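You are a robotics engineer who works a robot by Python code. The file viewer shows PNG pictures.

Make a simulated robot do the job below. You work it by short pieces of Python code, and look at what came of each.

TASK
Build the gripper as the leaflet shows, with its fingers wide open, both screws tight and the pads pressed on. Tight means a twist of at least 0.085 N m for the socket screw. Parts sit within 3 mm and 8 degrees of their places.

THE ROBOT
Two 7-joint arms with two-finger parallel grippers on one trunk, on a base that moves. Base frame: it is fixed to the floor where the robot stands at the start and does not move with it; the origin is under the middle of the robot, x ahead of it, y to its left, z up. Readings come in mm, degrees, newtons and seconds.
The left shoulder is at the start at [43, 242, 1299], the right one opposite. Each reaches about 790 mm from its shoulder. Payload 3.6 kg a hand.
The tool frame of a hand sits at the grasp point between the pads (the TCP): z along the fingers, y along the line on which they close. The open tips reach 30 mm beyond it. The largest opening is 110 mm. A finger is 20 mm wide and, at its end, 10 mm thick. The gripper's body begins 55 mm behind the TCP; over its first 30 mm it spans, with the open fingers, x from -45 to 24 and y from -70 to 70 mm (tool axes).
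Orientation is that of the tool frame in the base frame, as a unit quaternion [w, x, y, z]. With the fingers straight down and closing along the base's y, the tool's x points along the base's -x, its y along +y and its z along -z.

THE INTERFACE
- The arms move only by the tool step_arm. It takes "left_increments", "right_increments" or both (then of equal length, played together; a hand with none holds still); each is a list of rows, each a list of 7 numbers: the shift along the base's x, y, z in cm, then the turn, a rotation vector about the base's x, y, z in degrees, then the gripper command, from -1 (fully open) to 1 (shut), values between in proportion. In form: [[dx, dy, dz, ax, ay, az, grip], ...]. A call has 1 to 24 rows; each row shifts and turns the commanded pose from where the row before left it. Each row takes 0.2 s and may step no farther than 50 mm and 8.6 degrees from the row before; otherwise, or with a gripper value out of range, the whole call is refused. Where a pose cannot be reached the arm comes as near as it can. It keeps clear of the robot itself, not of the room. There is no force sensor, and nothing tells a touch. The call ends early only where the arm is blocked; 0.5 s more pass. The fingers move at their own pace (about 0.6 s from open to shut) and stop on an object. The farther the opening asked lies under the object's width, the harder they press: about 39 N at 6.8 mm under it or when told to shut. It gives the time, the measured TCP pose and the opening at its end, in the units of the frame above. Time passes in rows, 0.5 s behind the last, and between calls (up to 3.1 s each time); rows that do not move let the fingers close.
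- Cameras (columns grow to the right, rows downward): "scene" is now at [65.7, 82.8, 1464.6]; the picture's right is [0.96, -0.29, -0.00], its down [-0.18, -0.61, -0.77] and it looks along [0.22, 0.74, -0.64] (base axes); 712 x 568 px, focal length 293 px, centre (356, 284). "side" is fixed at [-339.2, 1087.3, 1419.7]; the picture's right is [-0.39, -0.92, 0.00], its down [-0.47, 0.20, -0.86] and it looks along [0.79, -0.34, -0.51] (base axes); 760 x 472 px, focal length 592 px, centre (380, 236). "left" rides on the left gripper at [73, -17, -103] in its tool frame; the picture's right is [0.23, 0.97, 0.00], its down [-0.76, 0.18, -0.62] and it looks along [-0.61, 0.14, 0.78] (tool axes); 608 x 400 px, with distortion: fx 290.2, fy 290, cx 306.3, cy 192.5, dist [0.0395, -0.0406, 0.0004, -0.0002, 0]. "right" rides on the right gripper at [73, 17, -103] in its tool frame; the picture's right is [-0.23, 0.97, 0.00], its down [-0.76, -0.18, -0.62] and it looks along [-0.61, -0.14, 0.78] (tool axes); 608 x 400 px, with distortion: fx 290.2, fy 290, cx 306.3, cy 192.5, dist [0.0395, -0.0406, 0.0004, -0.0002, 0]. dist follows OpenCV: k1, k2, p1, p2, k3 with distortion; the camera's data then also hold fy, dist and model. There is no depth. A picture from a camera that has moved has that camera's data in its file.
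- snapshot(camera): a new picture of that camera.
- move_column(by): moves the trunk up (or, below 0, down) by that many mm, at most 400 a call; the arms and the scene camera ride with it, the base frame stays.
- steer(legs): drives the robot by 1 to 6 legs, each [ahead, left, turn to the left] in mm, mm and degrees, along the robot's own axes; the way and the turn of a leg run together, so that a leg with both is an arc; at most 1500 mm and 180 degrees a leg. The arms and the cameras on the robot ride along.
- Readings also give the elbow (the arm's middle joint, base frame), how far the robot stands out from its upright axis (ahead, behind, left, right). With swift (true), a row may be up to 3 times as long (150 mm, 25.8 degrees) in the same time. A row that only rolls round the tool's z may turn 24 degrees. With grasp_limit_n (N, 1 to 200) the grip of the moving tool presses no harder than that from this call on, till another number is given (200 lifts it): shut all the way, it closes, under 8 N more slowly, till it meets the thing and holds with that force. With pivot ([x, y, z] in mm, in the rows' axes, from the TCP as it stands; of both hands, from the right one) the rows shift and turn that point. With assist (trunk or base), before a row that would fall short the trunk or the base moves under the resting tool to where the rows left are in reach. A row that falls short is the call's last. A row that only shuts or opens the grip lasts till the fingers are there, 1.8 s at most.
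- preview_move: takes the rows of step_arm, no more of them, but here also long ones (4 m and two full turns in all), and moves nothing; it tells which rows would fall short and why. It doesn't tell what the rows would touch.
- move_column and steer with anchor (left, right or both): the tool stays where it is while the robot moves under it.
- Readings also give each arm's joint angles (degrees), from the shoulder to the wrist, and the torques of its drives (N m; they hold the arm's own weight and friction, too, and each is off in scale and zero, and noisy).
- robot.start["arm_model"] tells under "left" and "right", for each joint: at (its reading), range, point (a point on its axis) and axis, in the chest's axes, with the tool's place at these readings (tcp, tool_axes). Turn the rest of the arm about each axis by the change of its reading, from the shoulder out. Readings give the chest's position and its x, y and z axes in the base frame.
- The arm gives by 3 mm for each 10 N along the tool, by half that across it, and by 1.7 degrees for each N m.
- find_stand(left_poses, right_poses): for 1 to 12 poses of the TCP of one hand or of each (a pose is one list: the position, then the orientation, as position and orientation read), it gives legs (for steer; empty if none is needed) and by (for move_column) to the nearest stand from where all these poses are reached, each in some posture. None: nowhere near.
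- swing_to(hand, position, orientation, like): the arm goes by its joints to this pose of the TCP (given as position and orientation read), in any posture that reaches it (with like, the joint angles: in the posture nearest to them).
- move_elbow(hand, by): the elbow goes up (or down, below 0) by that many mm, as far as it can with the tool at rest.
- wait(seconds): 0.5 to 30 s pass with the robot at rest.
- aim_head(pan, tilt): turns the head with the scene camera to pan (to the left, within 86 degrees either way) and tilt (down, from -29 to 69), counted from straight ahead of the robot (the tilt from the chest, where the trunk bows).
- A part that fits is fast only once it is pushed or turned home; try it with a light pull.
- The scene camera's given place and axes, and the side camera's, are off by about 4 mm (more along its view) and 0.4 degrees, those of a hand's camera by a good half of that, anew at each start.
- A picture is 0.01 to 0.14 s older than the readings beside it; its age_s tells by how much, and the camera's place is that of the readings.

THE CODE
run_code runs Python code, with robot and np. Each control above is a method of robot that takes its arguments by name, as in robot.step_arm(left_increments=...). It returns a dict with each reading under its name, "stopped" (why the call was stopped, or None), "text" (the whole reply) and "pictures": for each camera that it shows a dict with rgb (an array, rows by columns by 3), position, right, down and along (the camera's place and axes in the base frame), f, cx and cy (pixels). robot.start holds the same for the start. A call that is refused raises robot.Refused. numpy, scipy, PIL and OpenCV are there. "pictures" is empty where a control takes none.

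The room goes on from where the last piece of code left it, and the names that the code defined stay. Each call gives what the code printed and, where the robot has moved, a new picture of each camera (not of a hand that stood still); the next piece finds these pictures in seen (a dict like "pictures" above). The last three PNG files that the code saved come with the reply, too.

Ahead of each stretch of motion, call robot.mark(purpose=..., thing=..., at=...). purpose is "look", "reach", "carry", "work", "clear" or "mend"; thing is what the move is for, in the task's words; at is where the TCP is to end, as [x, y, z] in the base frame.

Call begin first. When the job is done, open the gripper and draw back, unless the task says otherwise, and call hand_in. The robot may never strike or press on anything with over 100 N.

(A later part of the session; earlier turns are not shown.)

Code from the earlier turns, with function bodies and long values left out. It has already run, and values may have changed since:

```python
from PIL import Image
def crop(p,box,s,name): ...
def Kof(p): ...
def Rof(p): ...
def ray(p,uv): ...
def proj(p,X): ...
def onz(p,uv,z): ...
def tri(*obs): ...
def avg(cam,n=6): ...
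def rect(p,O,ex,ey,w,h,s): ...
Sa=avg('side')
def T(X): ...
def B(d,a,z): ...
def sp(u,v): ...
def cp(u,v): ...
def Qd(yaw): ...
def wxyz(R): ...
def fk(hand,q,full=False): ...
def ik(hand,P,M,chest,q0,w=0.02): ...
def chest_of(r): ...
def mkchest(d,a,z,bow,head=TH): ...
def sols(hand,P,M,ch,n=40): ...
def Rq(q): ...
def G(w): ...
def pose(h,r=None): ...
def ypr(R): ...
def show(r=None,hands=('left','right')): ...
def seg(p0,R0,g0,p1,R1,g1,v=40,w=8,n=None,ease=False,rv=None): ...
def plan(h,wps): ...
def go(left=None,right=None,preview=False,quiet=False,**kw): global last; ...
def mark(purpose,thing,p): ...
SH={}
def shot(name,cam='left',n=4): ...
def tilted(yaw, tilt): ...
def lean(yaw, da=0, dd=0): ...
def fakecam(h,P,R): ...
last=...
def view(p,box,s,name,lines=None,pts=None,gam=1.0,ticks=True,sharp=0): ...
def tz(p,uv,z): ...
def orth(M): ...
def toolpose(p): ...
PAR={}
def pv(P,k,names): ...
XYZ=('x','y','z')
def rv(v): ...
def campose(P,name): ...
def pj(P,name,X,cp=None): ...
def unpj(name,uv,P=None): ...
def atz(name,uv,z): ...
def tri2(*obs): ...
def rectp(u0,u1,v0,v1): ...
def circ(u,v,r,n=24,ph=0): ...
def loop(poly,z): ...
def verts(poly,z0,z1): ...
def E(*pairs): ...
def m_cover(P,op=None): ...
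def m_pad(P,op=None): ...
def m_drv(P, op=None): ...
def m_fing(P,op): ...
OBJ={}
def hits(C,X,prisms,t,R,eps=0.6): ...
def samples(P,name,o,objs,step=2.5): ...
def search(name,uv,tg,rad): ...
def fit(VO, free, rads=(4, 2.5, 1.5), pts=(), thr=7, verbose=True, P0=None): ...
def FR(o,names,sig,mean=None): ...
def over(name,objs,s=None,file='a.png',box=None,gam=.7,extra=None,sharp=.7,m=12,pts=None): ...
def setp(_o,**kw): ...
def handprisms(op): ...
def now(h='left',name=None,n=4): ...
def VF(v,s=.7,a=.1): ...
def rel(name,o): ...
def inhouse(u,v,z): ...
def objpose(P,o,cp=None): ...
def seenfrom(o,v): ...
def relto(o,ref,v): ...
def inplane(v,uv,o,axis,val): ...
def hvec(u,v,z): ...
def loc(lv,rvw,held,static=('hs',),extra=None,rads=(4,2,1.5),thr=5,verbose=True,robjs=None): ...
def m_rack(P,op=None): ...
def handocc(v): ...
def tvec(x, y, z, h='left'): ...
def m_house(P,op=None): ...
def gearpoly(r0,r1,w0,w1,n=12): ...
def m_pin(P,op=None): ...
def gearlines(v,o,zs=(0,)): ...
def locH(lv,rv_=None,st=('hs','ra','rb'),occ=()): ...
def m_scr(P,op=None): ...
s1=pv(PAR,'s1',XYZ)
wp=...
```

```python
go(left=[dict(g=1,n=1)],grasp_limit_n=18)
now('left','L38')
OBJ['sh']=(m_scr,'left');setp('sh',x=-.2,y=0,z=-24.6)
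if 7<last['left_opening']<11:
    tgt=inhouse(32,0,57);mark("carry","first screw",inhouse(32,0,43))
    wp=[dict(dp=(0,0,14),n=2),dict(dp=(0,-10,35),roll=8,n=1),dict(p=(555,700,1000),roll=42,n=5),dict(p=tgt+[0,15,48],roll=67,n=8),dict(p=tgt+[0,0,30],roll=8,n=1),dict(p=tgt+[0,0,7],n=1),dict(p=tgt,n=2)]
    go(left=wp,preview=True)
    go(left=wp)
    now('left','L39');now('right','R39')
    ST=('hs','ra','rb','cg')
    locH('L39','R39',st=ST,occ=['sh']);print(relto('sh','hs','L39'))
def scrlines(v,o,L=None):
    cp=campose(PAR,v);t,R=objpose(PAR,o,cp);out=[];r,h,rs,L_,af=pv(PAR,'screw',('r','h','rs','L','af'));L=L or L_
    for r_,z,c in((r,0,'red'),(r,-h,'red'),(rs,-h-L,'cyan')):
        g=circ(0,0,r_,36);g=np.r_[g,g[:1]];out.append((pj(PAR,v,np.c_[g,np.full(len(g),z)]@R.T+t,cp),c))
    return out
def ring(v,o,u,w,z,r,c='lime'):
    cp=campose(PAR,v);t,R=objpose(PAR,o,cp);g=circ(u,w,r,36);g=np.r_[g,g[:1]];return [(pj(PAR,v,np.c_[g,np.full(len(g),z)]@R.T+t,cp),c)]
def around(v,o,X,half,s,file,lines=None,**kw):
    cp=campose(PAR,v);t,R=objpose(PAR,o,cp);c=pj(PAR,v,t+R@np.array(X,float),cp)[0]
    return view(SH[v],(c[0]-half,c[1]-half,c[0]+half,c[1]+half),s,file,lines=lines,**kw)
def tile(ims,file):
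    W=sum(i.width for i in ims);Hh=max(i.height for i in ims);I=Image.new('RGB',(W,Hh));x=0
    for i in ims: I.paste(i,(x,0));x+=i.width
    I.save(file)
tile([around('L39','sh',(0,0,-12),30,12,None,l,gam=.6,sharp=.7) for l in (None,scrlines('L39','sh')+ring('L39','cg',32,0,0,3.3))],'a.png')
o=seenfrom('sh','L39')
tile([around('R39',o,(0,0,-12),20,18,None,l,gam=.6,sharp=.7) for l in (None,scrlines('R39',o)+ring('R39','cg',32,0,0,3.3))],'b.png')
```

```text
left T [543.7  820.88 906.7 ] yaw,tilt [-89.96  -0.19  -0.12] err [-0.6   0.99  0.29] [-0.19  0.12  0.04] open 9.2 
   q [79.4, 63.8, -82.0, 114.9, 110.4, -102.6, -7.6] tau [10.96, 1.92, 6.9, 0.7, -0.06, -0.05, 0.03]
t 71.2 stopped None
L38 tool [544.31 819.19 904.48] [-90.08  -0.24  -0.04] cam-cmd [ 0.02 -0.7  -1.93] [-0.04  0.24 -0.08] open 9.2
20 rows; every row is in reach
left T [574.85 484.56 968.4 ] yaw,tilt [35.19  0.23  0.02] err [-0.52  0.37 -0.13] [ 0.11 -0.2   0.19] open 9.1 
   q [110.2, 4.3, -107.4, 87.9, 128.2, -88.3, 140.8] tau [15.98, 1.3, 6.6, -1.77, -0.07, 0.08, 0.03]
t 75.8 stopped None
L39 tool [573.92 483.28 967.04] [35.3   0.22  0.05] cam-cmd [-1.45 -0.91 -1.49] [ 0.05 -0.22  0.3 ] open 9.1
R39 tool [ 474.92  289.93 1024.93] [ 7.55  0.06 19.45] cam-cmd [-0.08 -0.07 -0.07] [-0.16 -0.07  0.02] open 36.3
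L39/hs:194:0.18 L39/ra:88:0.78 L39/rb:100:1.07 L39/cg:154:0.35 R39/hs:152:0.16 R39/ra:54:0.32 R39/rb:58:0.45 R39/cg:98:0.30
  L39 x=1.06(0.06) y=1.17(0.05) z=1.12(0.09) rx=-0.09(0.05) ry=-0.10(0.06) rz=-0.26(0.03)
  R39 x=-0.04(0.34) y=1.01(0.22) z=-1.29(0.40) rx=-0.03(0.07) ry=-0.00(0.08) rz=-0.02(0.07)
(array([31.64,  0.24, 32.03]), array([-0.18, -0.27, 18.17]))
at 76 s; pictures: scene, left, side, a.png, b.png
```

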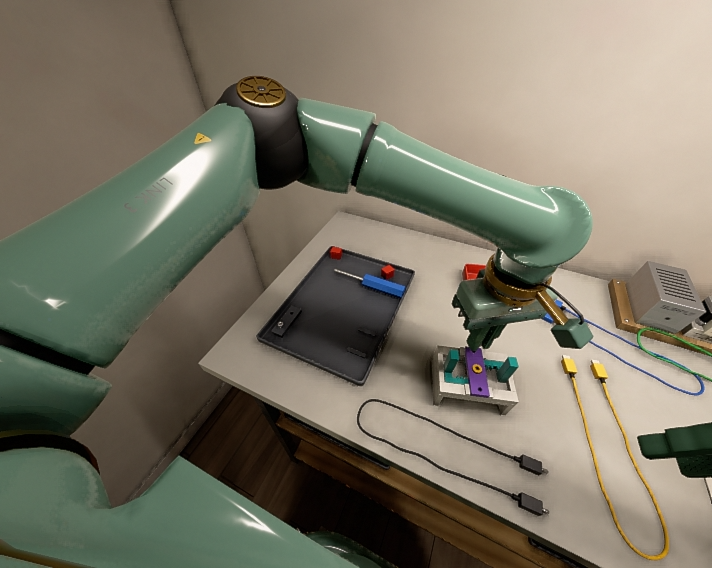

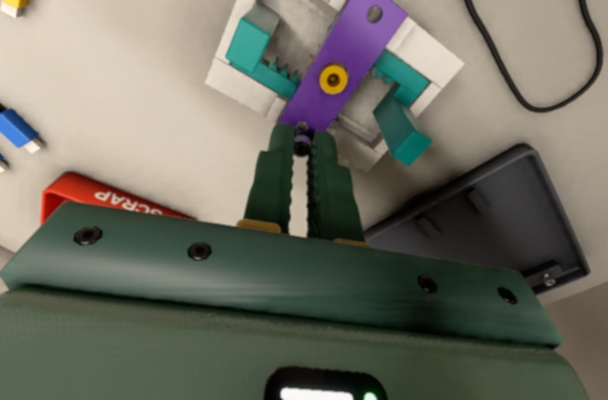

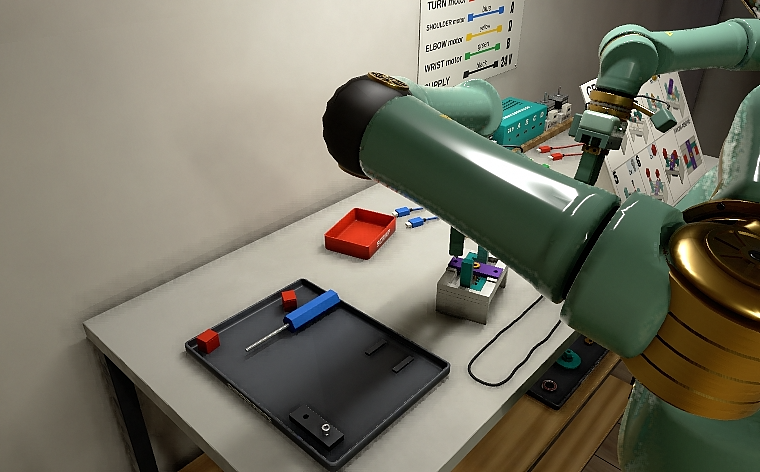

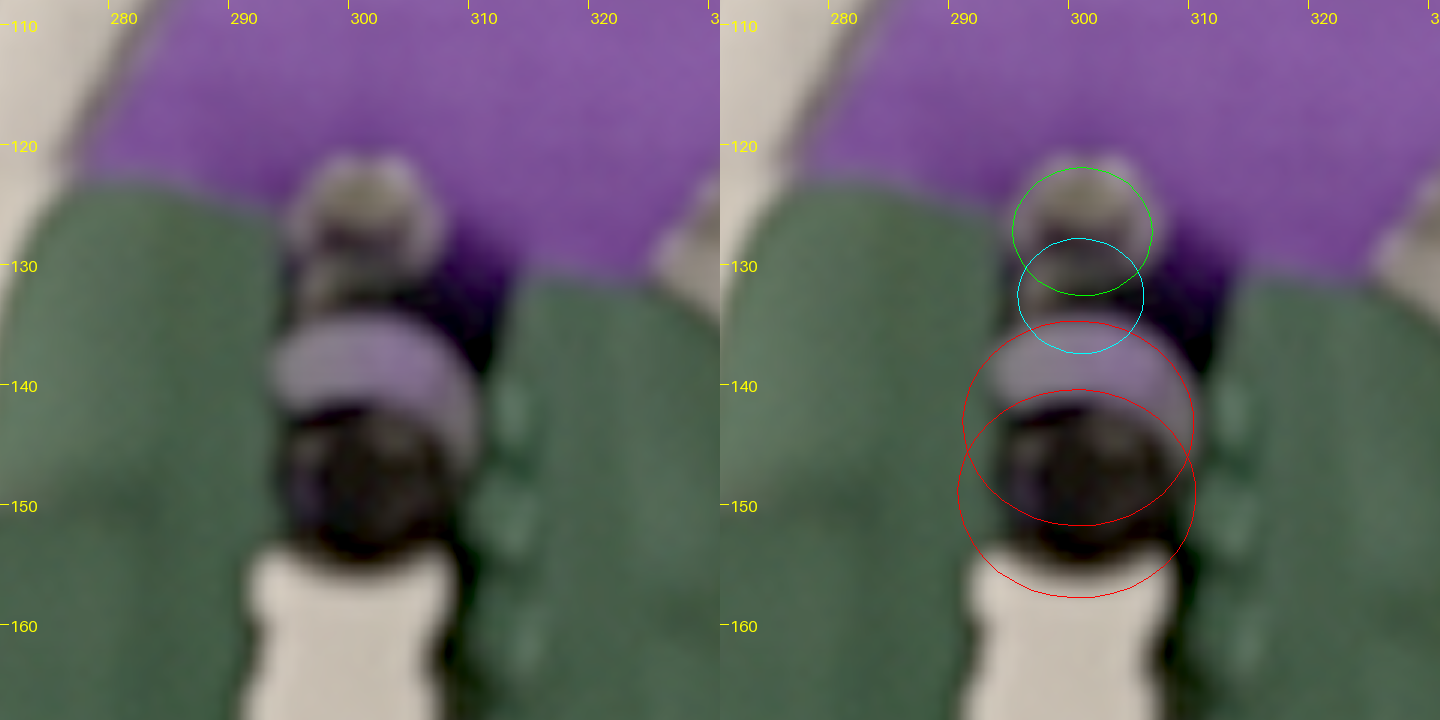

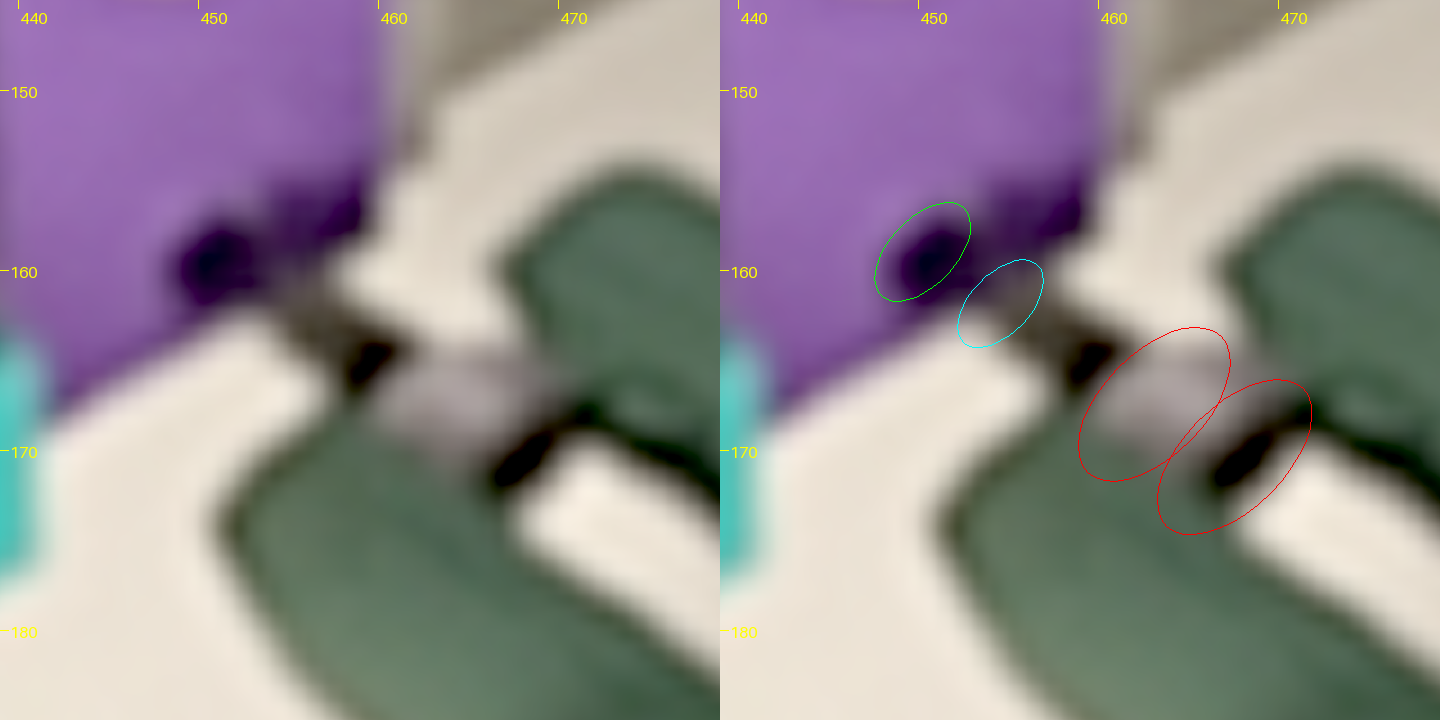

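```python
go(left=[dict(dp=hvec(.15,-.15,-3),n=1),dict(dp=hvec(0,0,-6),n=3)])
now('left','L40');now('right','R40')
locH('L40','R40',st=ST,occ=['sh']);e,rr=relto('sh','hs','L40');print(e,rr)
def scrpics(lv,rv_,u):
    o=seenfrom('sh',lv)
    tile([around(lv,'sh',(0,0,-12),30,12,None,scrlines(lv,'sh')+ring(lv,'cg',u,0,0,3.3),gam=.6,sharp=.7),around(rv_,o,(0,0,-12),20,18,None,scrlines(rv_,o)+ring(rv_,'cg',u,0,0,3.3),gam=.6,sharp=.7)],'a.png')
scrpics('L40','R40',32)
```

```text
left T [575.19 485.07 958.8 ] yaw,tilt [35.03  0.    0.  ] err [-0.36  0.98 -0.73] [0.   0.   0.03] open 9.1 
   q [109.0, 4.0, -107.8, 87.4, 127.0, -87.6, 140.3] tau [16.03, 1.01, 7.05, -2.02, -0.06, 0.02, 0.09]
t 76.9 stopped None
L40 tool [574.62 481.99 958.49] [35.18 -0.03  0.01] cam-cmd [-0.93 -2.1  -1.04] [0.01 0.03 0.18] open 9.1
R40 tool [ 474.97  290.03 1024.93] [ 7.56  0.06 19.45] cam-cmd [-0.03  0.03 -0.07] [-0.16 -0.07  0.03] open 36.3
L40/hs:206:0.19 L40/ra:76:0.68 L40/rb:111:1.13 L40/cg:142:0.45 R40/hs:147:0.17 R40/ra:54:0.28 R40/rb:58:0.41 R40/cg:87:0.26
  L40 x=0.81(0.05) y=1.48(0.04) z=-0.32(0.08) rx=-0.15(0.05) ry=-0.14(0.06) rz=-0.20(0.03)
  R40 x=-0.07(0.34) y=0.96(0.23) z=-1.23(0.40) rx=-0.04(0.07) ry=0.00(0.08) rz=-0.02(0.07)
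[31.69 -0.85 22.04] [-0.18 -0.04 18.12]
at 77 s; pictures: scene, left, side, a.png
```

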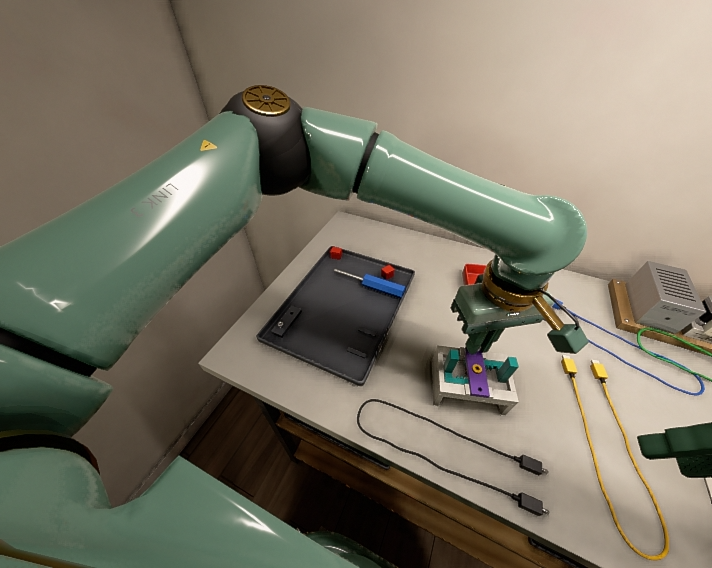

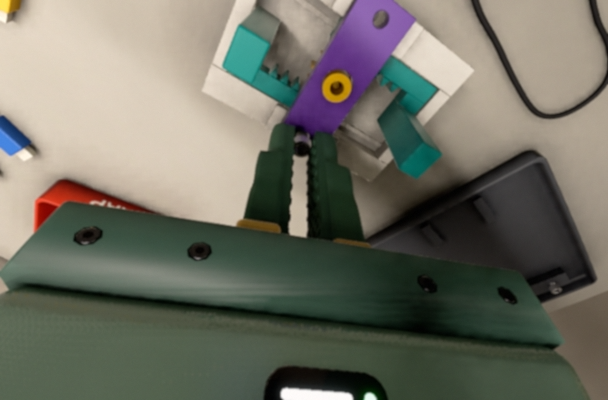

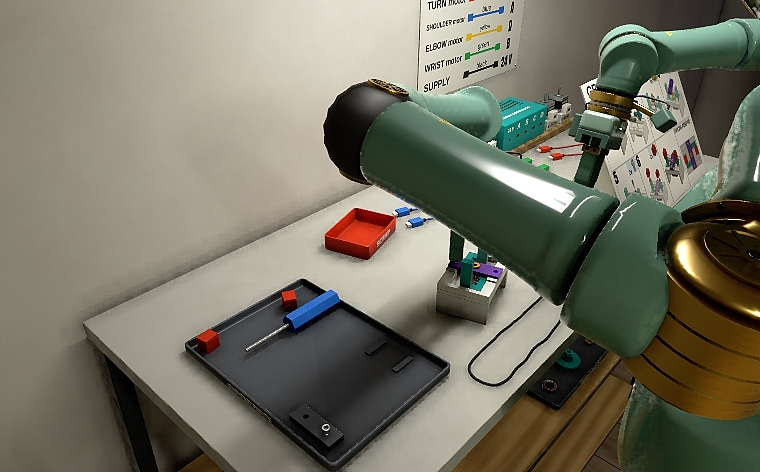

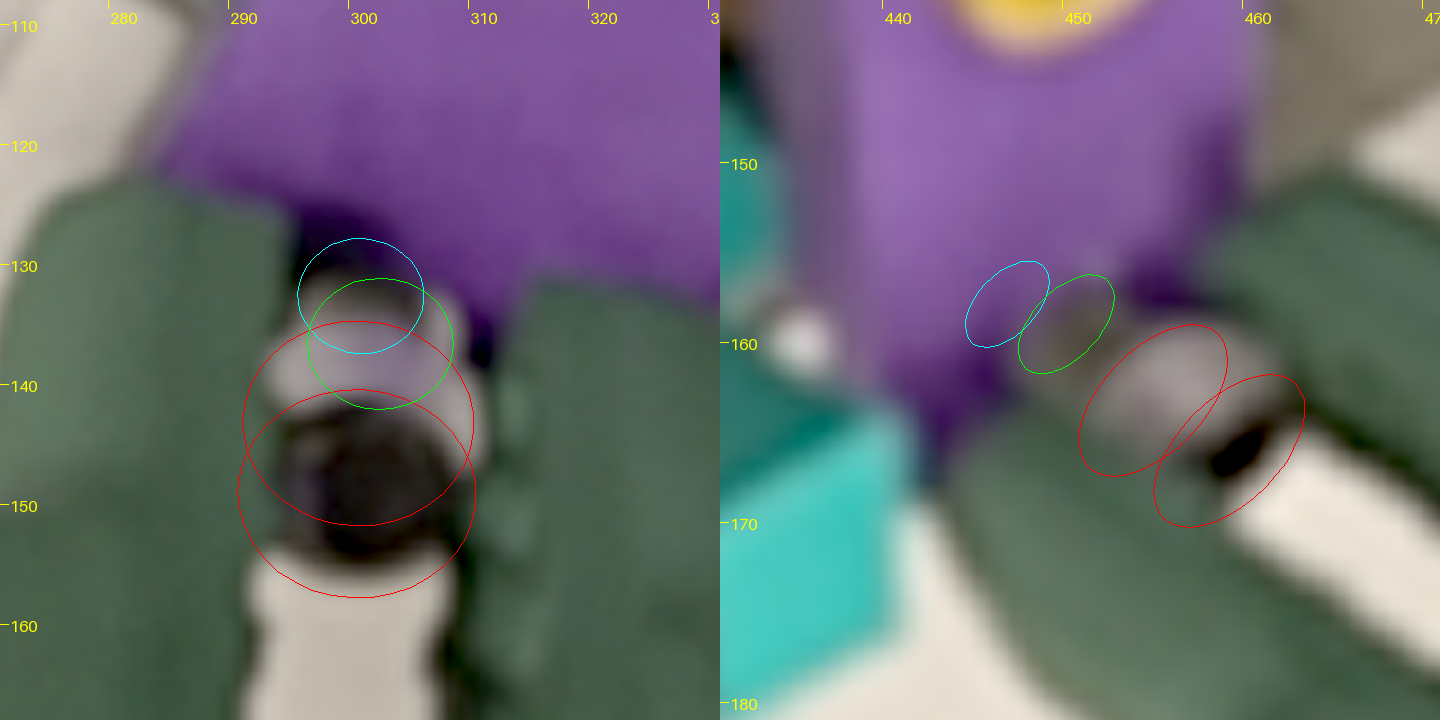

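```python
go(left=[dict(dp=hvec(.3,.8,-.5),n=1),dict(dp=hvec(0,0,-4.7),n=3)])
now('left','L41');now('right','R41')
locH('L41','R41',st=ST,occ=['sh']);e,rr=relto('sh','hs','L41');print(e,rr)
scrpics('L41','R41',32)
```

```text
left T [575.49 484.28 955.1 ] yaw,tilt [35.03  0.01 -0.11] err [-0.12 -0.67  0.77] [-0.1  -0.06  0.03] open 9.1 
   q [108.5, 4.0, -108.1, 87.3, 126.3, -87.1, 140.2] tau [14.18, 1.75, 5.33, -1.31, -0.1, -0.14, 0.05]
t 78.0 stopped None
L41 tool [575.16 483.19 953.63] [35.07  0.09  0.05] cam-cmd [-0.45 -1.75 -0.69] [ 0.05 -0.09  0.07] open 9.1
R41 tool [ 474.85  289.98 1025.04] [ 7.56  0.06 19.45] cam-cmd [-0.15 -0.02  0.04] [-0.16 -0.08  0.02] open 36.3
L41/hs:214:0.19 L41/ra:85:1.26 L41/rb:118:1.05 L41/cg:149:0.45 R41/hs:148:0.22 R41/ra:52:0.41 R41/rb:58:0.49 R41/cg:87:0.34
  L41 x=0.80(0.04) y=1.31(0.05) z=-0.46(0.07) rx=-0.17(0.06) ry=0.24(0.05) rz=0.37(0.03)
  R41 x=0.13(0.36) y=0.71(0.24) z=-0.75(0.42) rx=-0.09(0.07) ry=-0.02(0.08) rz=0.16(0.07)
[32.39  0.03 17.05] [-0.04  0.18 18.59]
at 78 s; pictures: scene, left, side, a.png
```

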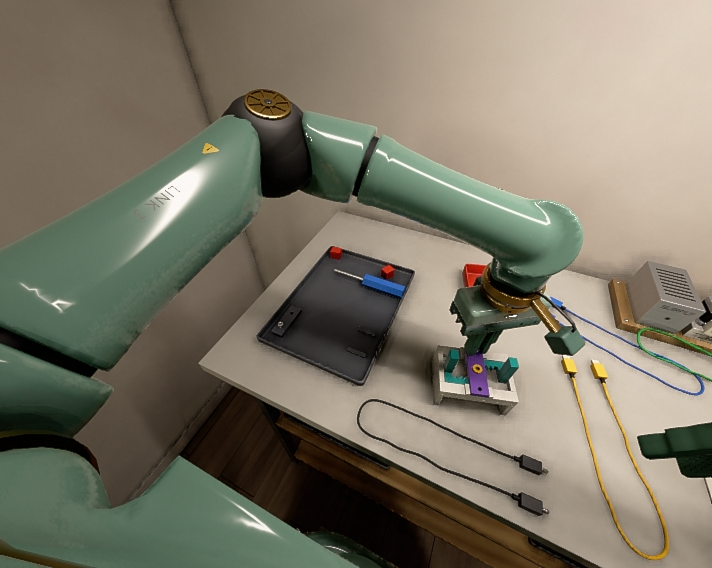

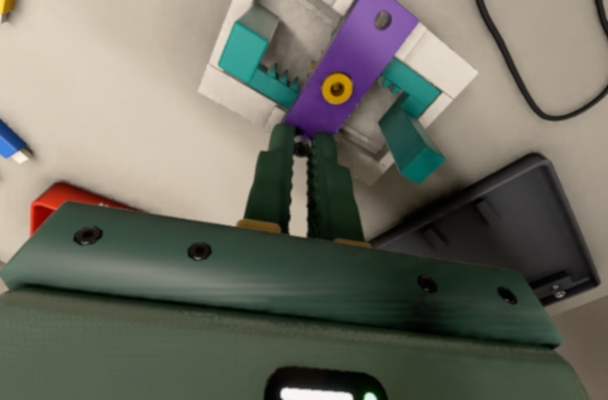

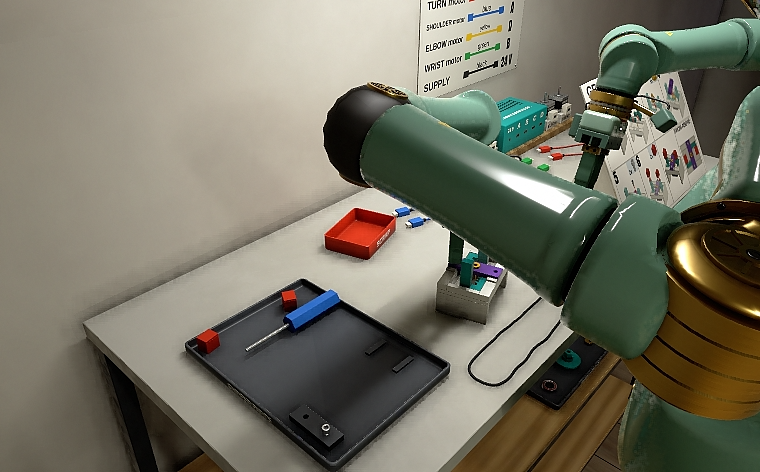

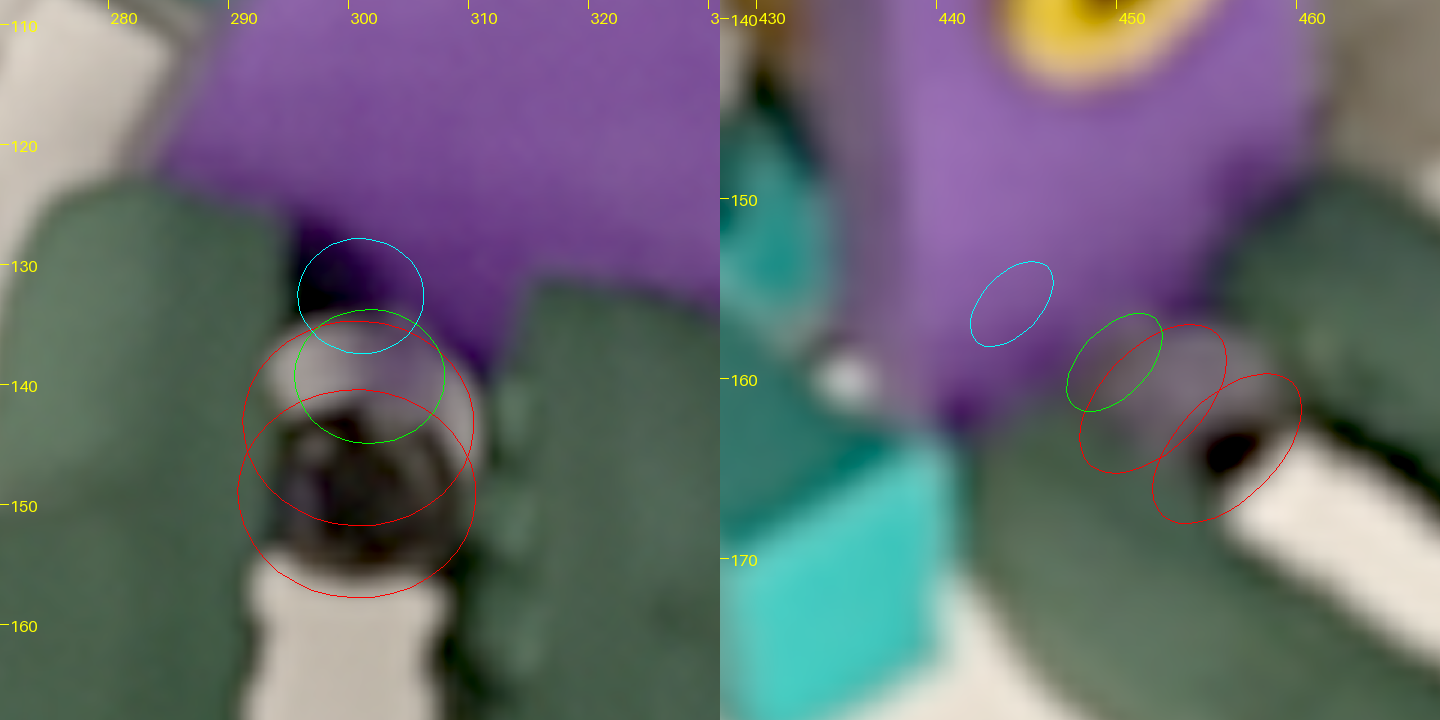

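```python
def locF(lv,rv_=None,st=None,occ=(),verbose=True):
    st=st or ST;vo={};fr={'hs.x':4,'hs.y':4,'hs.rz':5}
    for v,other in ((lv,rv_),(rv_,lv)):
        if not v: continue
        vo[v]=list(st);fr.update(VF(v,.9,.08))
        if other: vo[v].append(handocc(other))
        vo[v]+=['~'+(o if OBJ[o][1]==SH[v]['cam'] else seenfrom(o,other)) for o in occ if OBJ[o][1]==SH[v]['cam'] or other]
    fit(vo,fr,thr=4,rads=(5,2.5,1.5),verbose=verbose);return vo
mark("work","first screw",inhouse(32,0,41))
go(left=[dict(roll=-120,n=6)])
now('left','L42');now('right','R42')
vo=locF('L42','R42',occ=['sh']);e,rr=relto('sh','hs','L42');print(e,rr)
scrpics('L42','R42',32)
over('L42',vo['L42'],file='b.png',gam=.8)
```

```text
left T [575.51 484.81 954.8 ] yaw,tilt [-84.97  -0.07   0.09] err [-0.1  -0.13  0.47] [0.06 0.1  0.03] open 9.1 
   q [93.0, 6.3, -88.9, 87.2, 119.7, -109.8, 30.7] tau [14.77, -1.65, 6.43, -0.2, 0.23, 0.15, -0.04]
t 79.7 stopped None
L42 tool [576.89 484.94 951.73] [-84.93  -0.17   0.08] cam-cmd [ 1.28 -0.01 -2.6 ] [0.08 0.17 0.07] open 9.1
R42 tool [ 475.01  290.11 1025.03] [ 7.56  0.06 19.44] cam-cmd [0.01 0.11 0.03] [-0.16 -0.07  0.03] open 36.3
L42/hs:270:0.26 L42/ra:21:0.51 L42/rb:95:0.73 L42/cg:146:0.77 R42/hs:152:0.20 R42/ra:53:0.41 R42/rb:56:0.48 R42/cg:81:0.35
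  hs x=545.50(0.65) y=476.18(0.64) rz=15.87(0.07)
  L42 x=-0.28(0.65) y=-0.49(0.64) z=1.48(0.12) rx=0.04(0.06) ry=0.07(0.06) rz=-0.02(0.07)
  R42 x=0.24(0.65) y=0.43(0.64) z=-0.96(0.37) rx=-0.05(0.06) ry=-0.01(0.07) rz=0.02(0.07)
[32.13 -0.29 17.09] [  -0.04    0.31 -100.82]
at 80 s; pictures: scene, left, side, a.png, b.png
```

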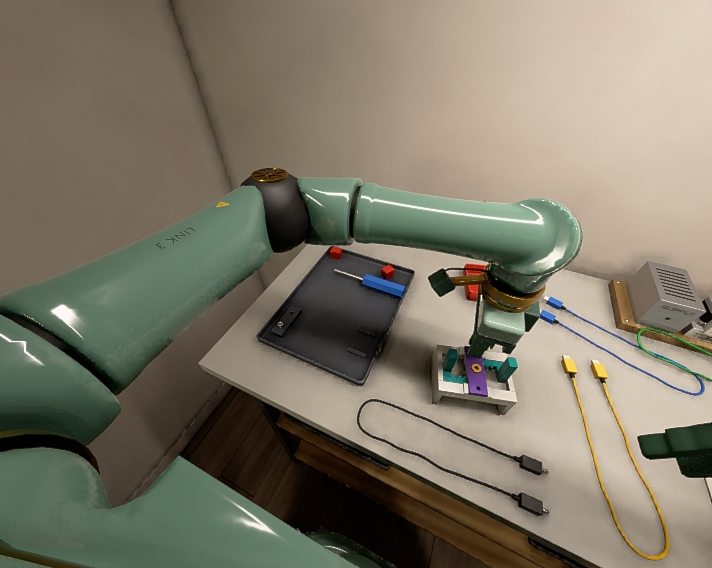

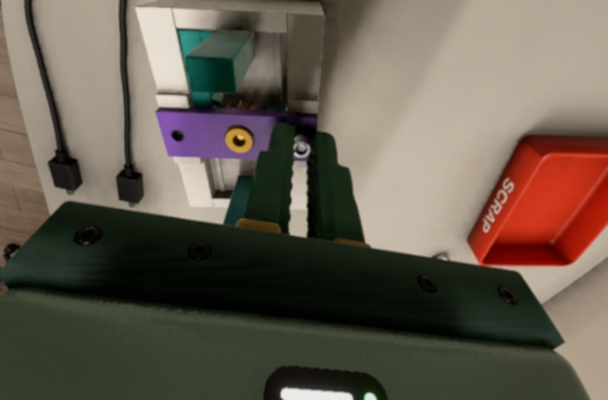

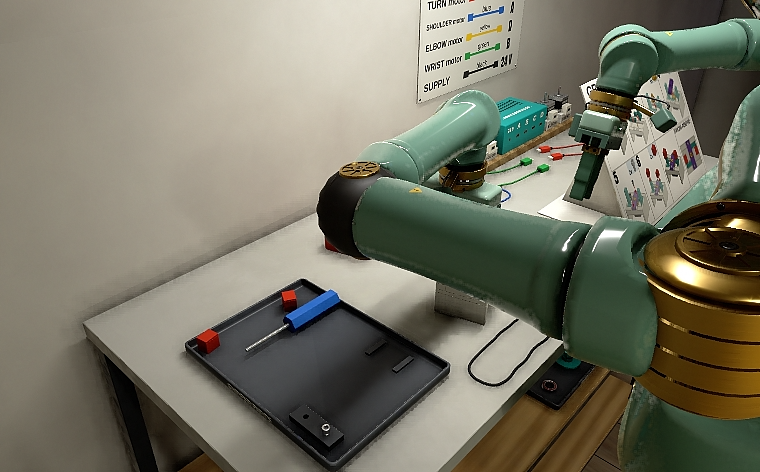

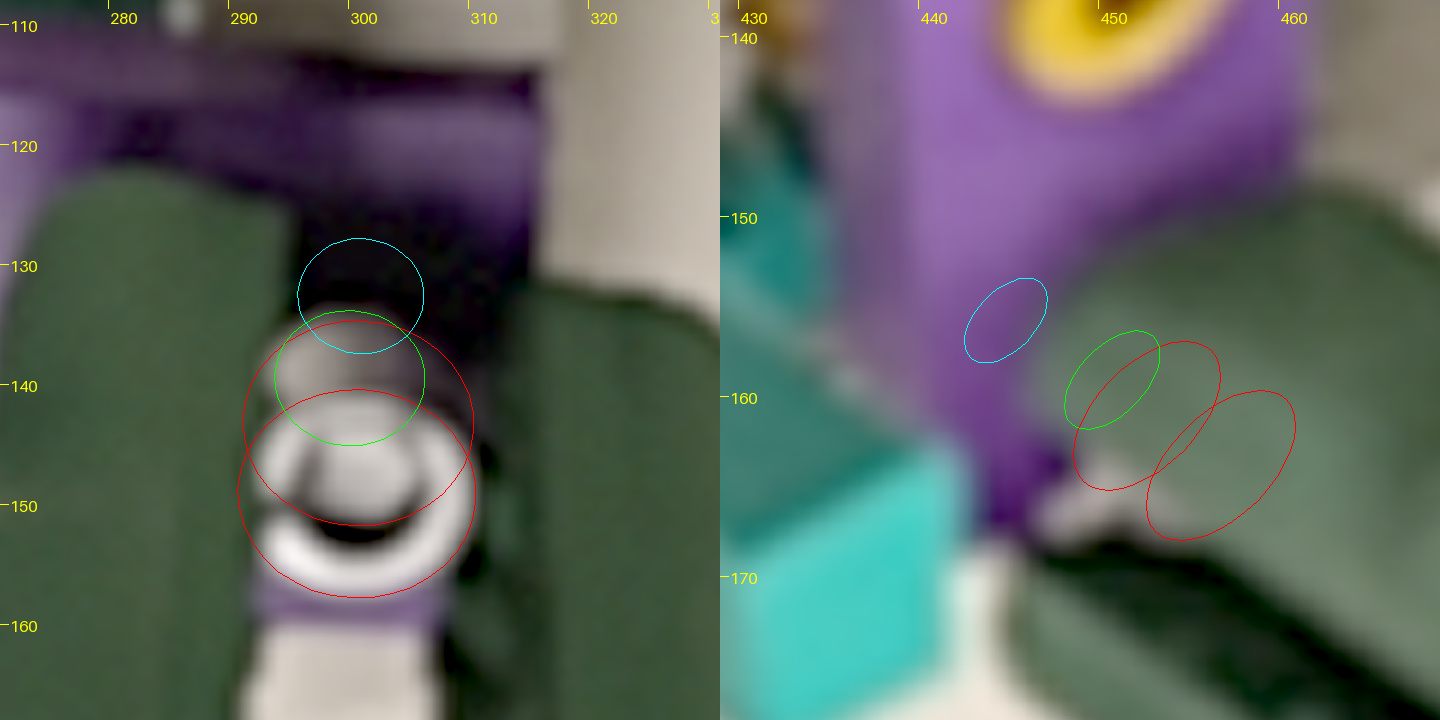

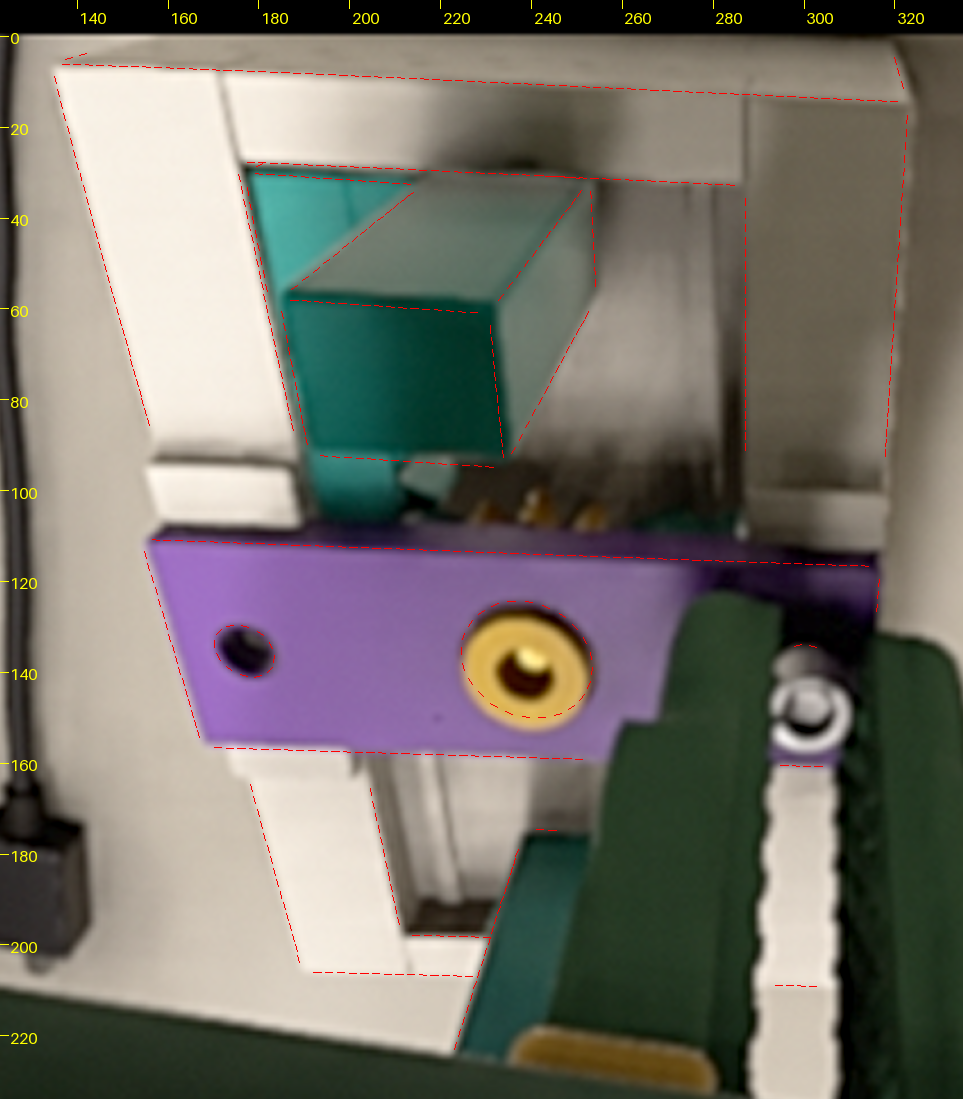

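```python
go(left=[dict(dp=(0,0,-.8),roll=-6,n=1),dict(roll=-180,n=9)])
now('left','L43');now('right','R43')
vo=locF('L43','R43',occ=['sh']);e,rr=relto('sh','hs','L43');print(e,rr)
scrpics('L43','R43',32)
over('L43',vo['L43'],file='b.png',gam=.8)
```

```text
left T [576.1  484.66 953.3 ] yaw,tilt [89.21 -0.22  0.13] err [ 0.49 -0.29 -0.23] [0.03 0.25 0.21] open 9.1 
   q [74.1, 1.8, -65.4, 86.9, 118.2, -142.5, -140.9] tau [14.99, -2.63, 5.52, 2.25, -0.04, 0.1, 0.06]
t 82.3 stopped None
L43 tool [576.55 482.58 951.88] [89.03 -0.19  0.18] cam-cmd [ 0.94 -2.37 -1.65] [0.18 0.19 0.03] open 9.1
R43 tool [ 474.79  290.11 1025.03] [ 7.56  0.06 19.44] cam-cmd [-0.21  0.11  0.03] [-0.17 -0.07  0.03] open 36.3
L43/hs:282:0.30 L43/ra:87:0.69 L43/rb:36:0.65 L43/cg:142:0.45 R43/hs:148:0.24 R43/ra:54:0.39 R43/rb:59:0.42 R43/cg:81:0.36
  hs x=545.25(0.65) y=475.14(0.64) rz=12.85(0.07)
  L43 x=-0.23(0.65) y=0.21(0.64) z=0.27(0.10) rx=-0.11(0.04) ry=-0.06(0.06) rz=0.01(0.07)
  R43 x=0.24(0.65) y=-0.16(0.64) z=-1.20(0.38) rx=-0.03(0.06) ry=-0.01(0.07) rz=-0.02(0.07)
[31.89  0.39 16.02] [ 0.15  0.04 76.19]
at 82 s; pictures: scene, left, side, a.png, b.png
```

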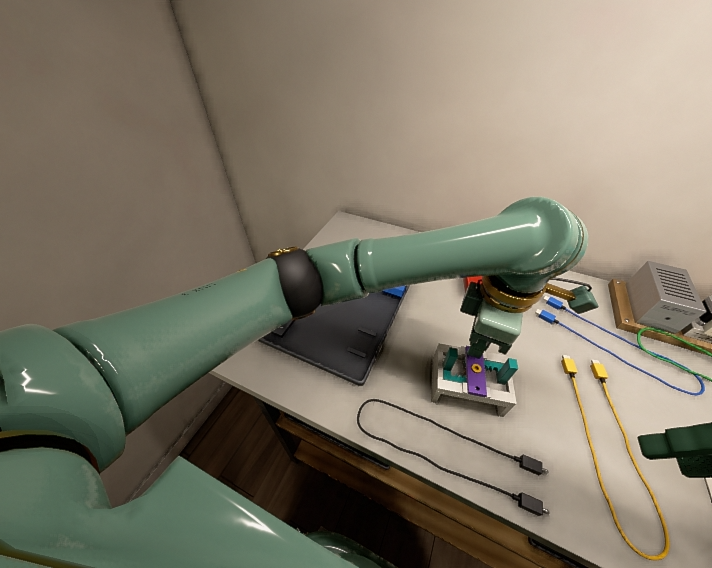

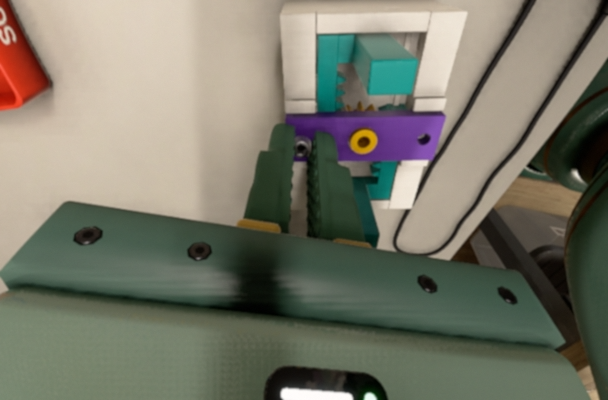

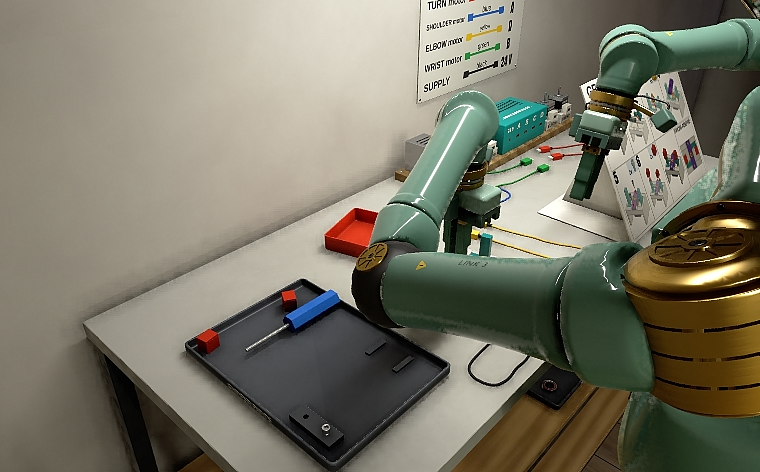

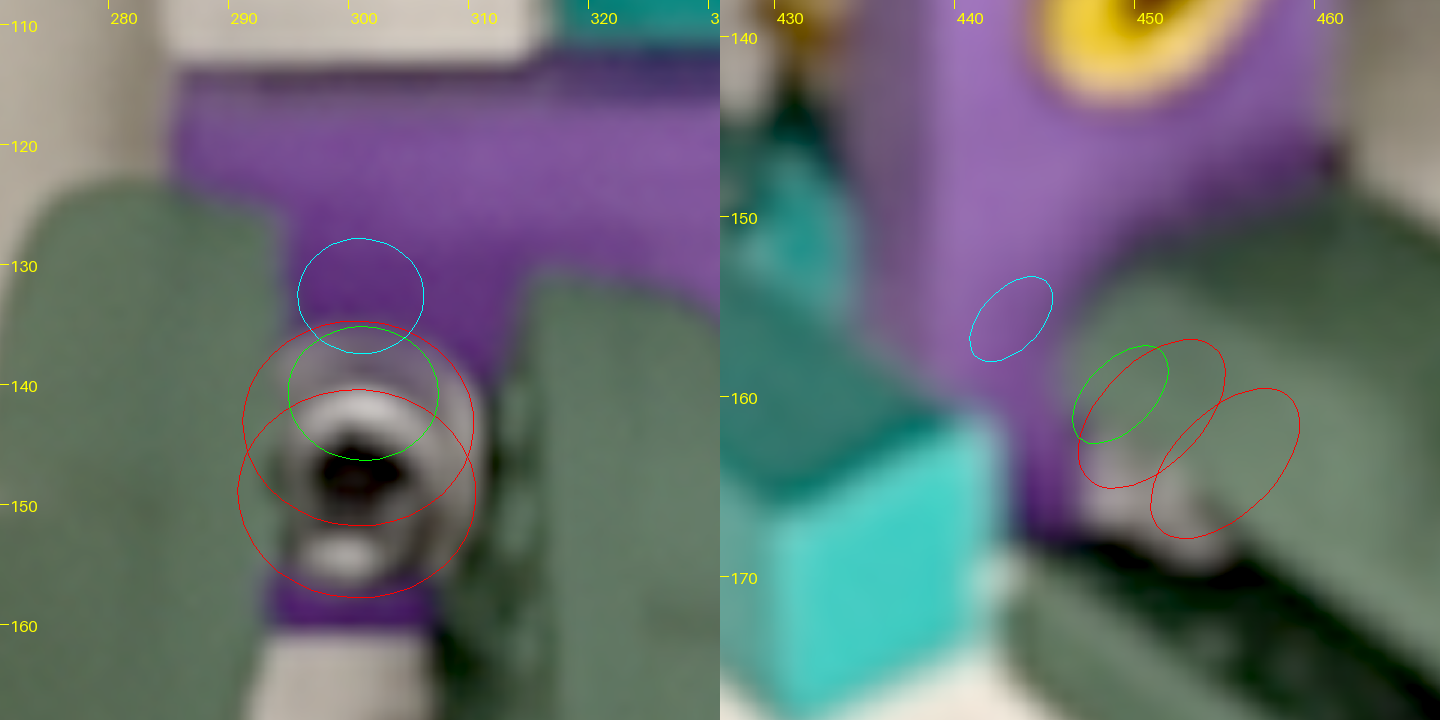

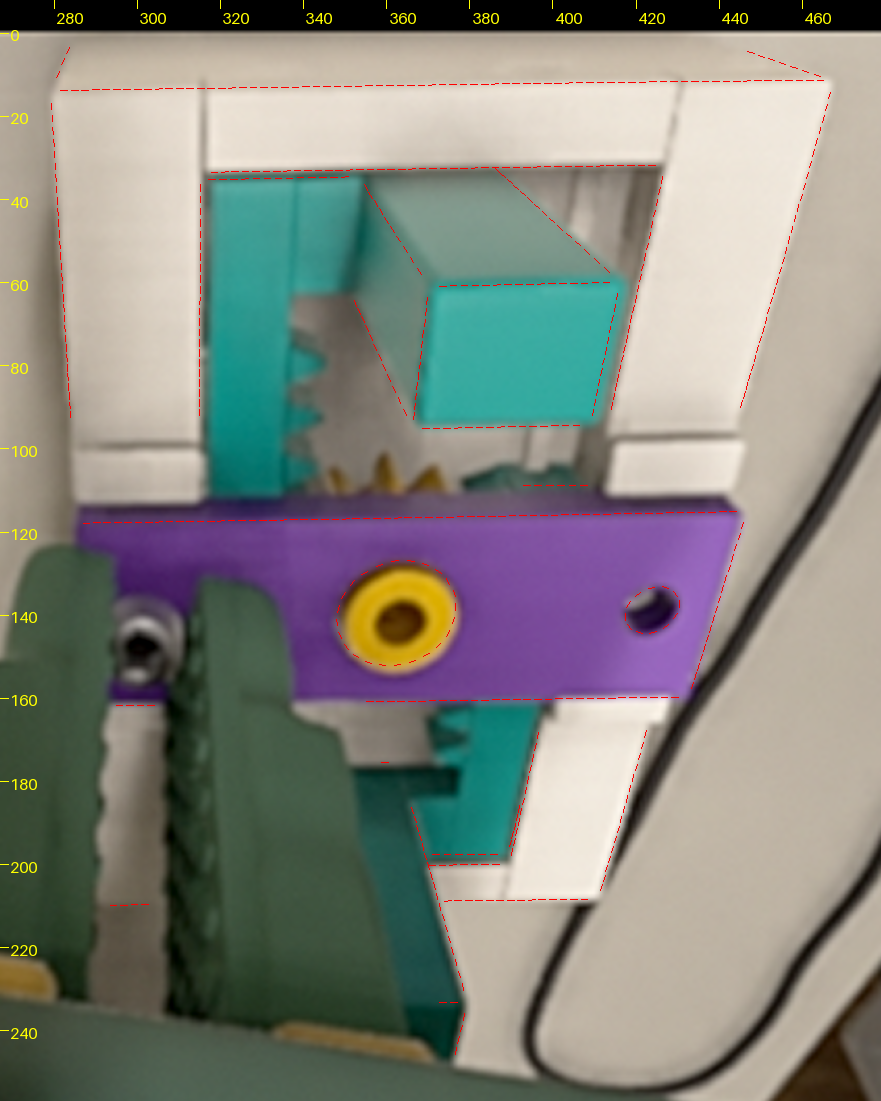

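```python
go(left=[dict(dp=(0,0,1.0),g=G(17),n=2),dict(roll=315,n=14)])
now('left','L44');now('right','R44')
OBJ['sa']=(m_scr,'hs');setp('sa',x=32,y=0,z=16)
vo=locF('L44','R44');print(rel('L44','sa'))
o='sa'
tile([around('L44','sa',(0,0,-6),30,12,None,scrlines('L44','sa')[:2],gam=.6,sharp=.7),around('R44',o,(0,0,-6),20,18,None,scrlines('R44',o)[:2],gam=.6,sharp=.7)],'a.png')
```

```text
left T [575.71 484.28 953.7 ] yaw,tilt [44.35 -0.15  0.21] err [ 0.1  -0.66 -0.83] [0.13 0.22 0.35] open 17.2 
   q [114.5, 1.7, -115.3, 87.3, 130.9, -79.5, 144.7] tau [15.27, 2.11, 6.74, -2.46, -0.05, -0.09, 0.0]
t 86.5 stopped None
L44 tool [575.04 483.28 952.24] [44.34 -0.13  0.2 ] cam-cmd [-0.57 -1.66 -2.29] [0.21 0.13 0.34] open 17.2
R44 tool [ 474.98  290.12 1024.92] [ 7.57  0.04 19.44] cam-cmd [-0.02  0.12 -0.08] [-0.17 -0.06  0.04] open 36.3
L44/hs:209:0.23 L44/ra:104:0.60 L44/rb:108:0.95 L44/cg:180:0.66 R44/hs:148:0.19 R44/ra:55:0.37 R44/rb:59:0.42 R44/cg:95:0.36
  hs x=544.92(0.65) y=475.23(0.64) rz=12.87(0.07)
  L44 x=0.41(0.65) y=0.32(0.64) z=0.43(0.07) rx=-0.02(0.05) ry=0.12(0.05) rz=-0.01(0.07)
  R44 x=-0.39(0.65) y=-0.33(0.64) z=-1.19(0.37) rx=-0.04(0.06) ry=0.00(0.07) rz=0.02(0.07)
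(array([ -0.38,  -1.49, -25.13]), array([ -0.28,  -0.13, -31.46]))
at 87 s; pictures: scene, left, side, a.png
```

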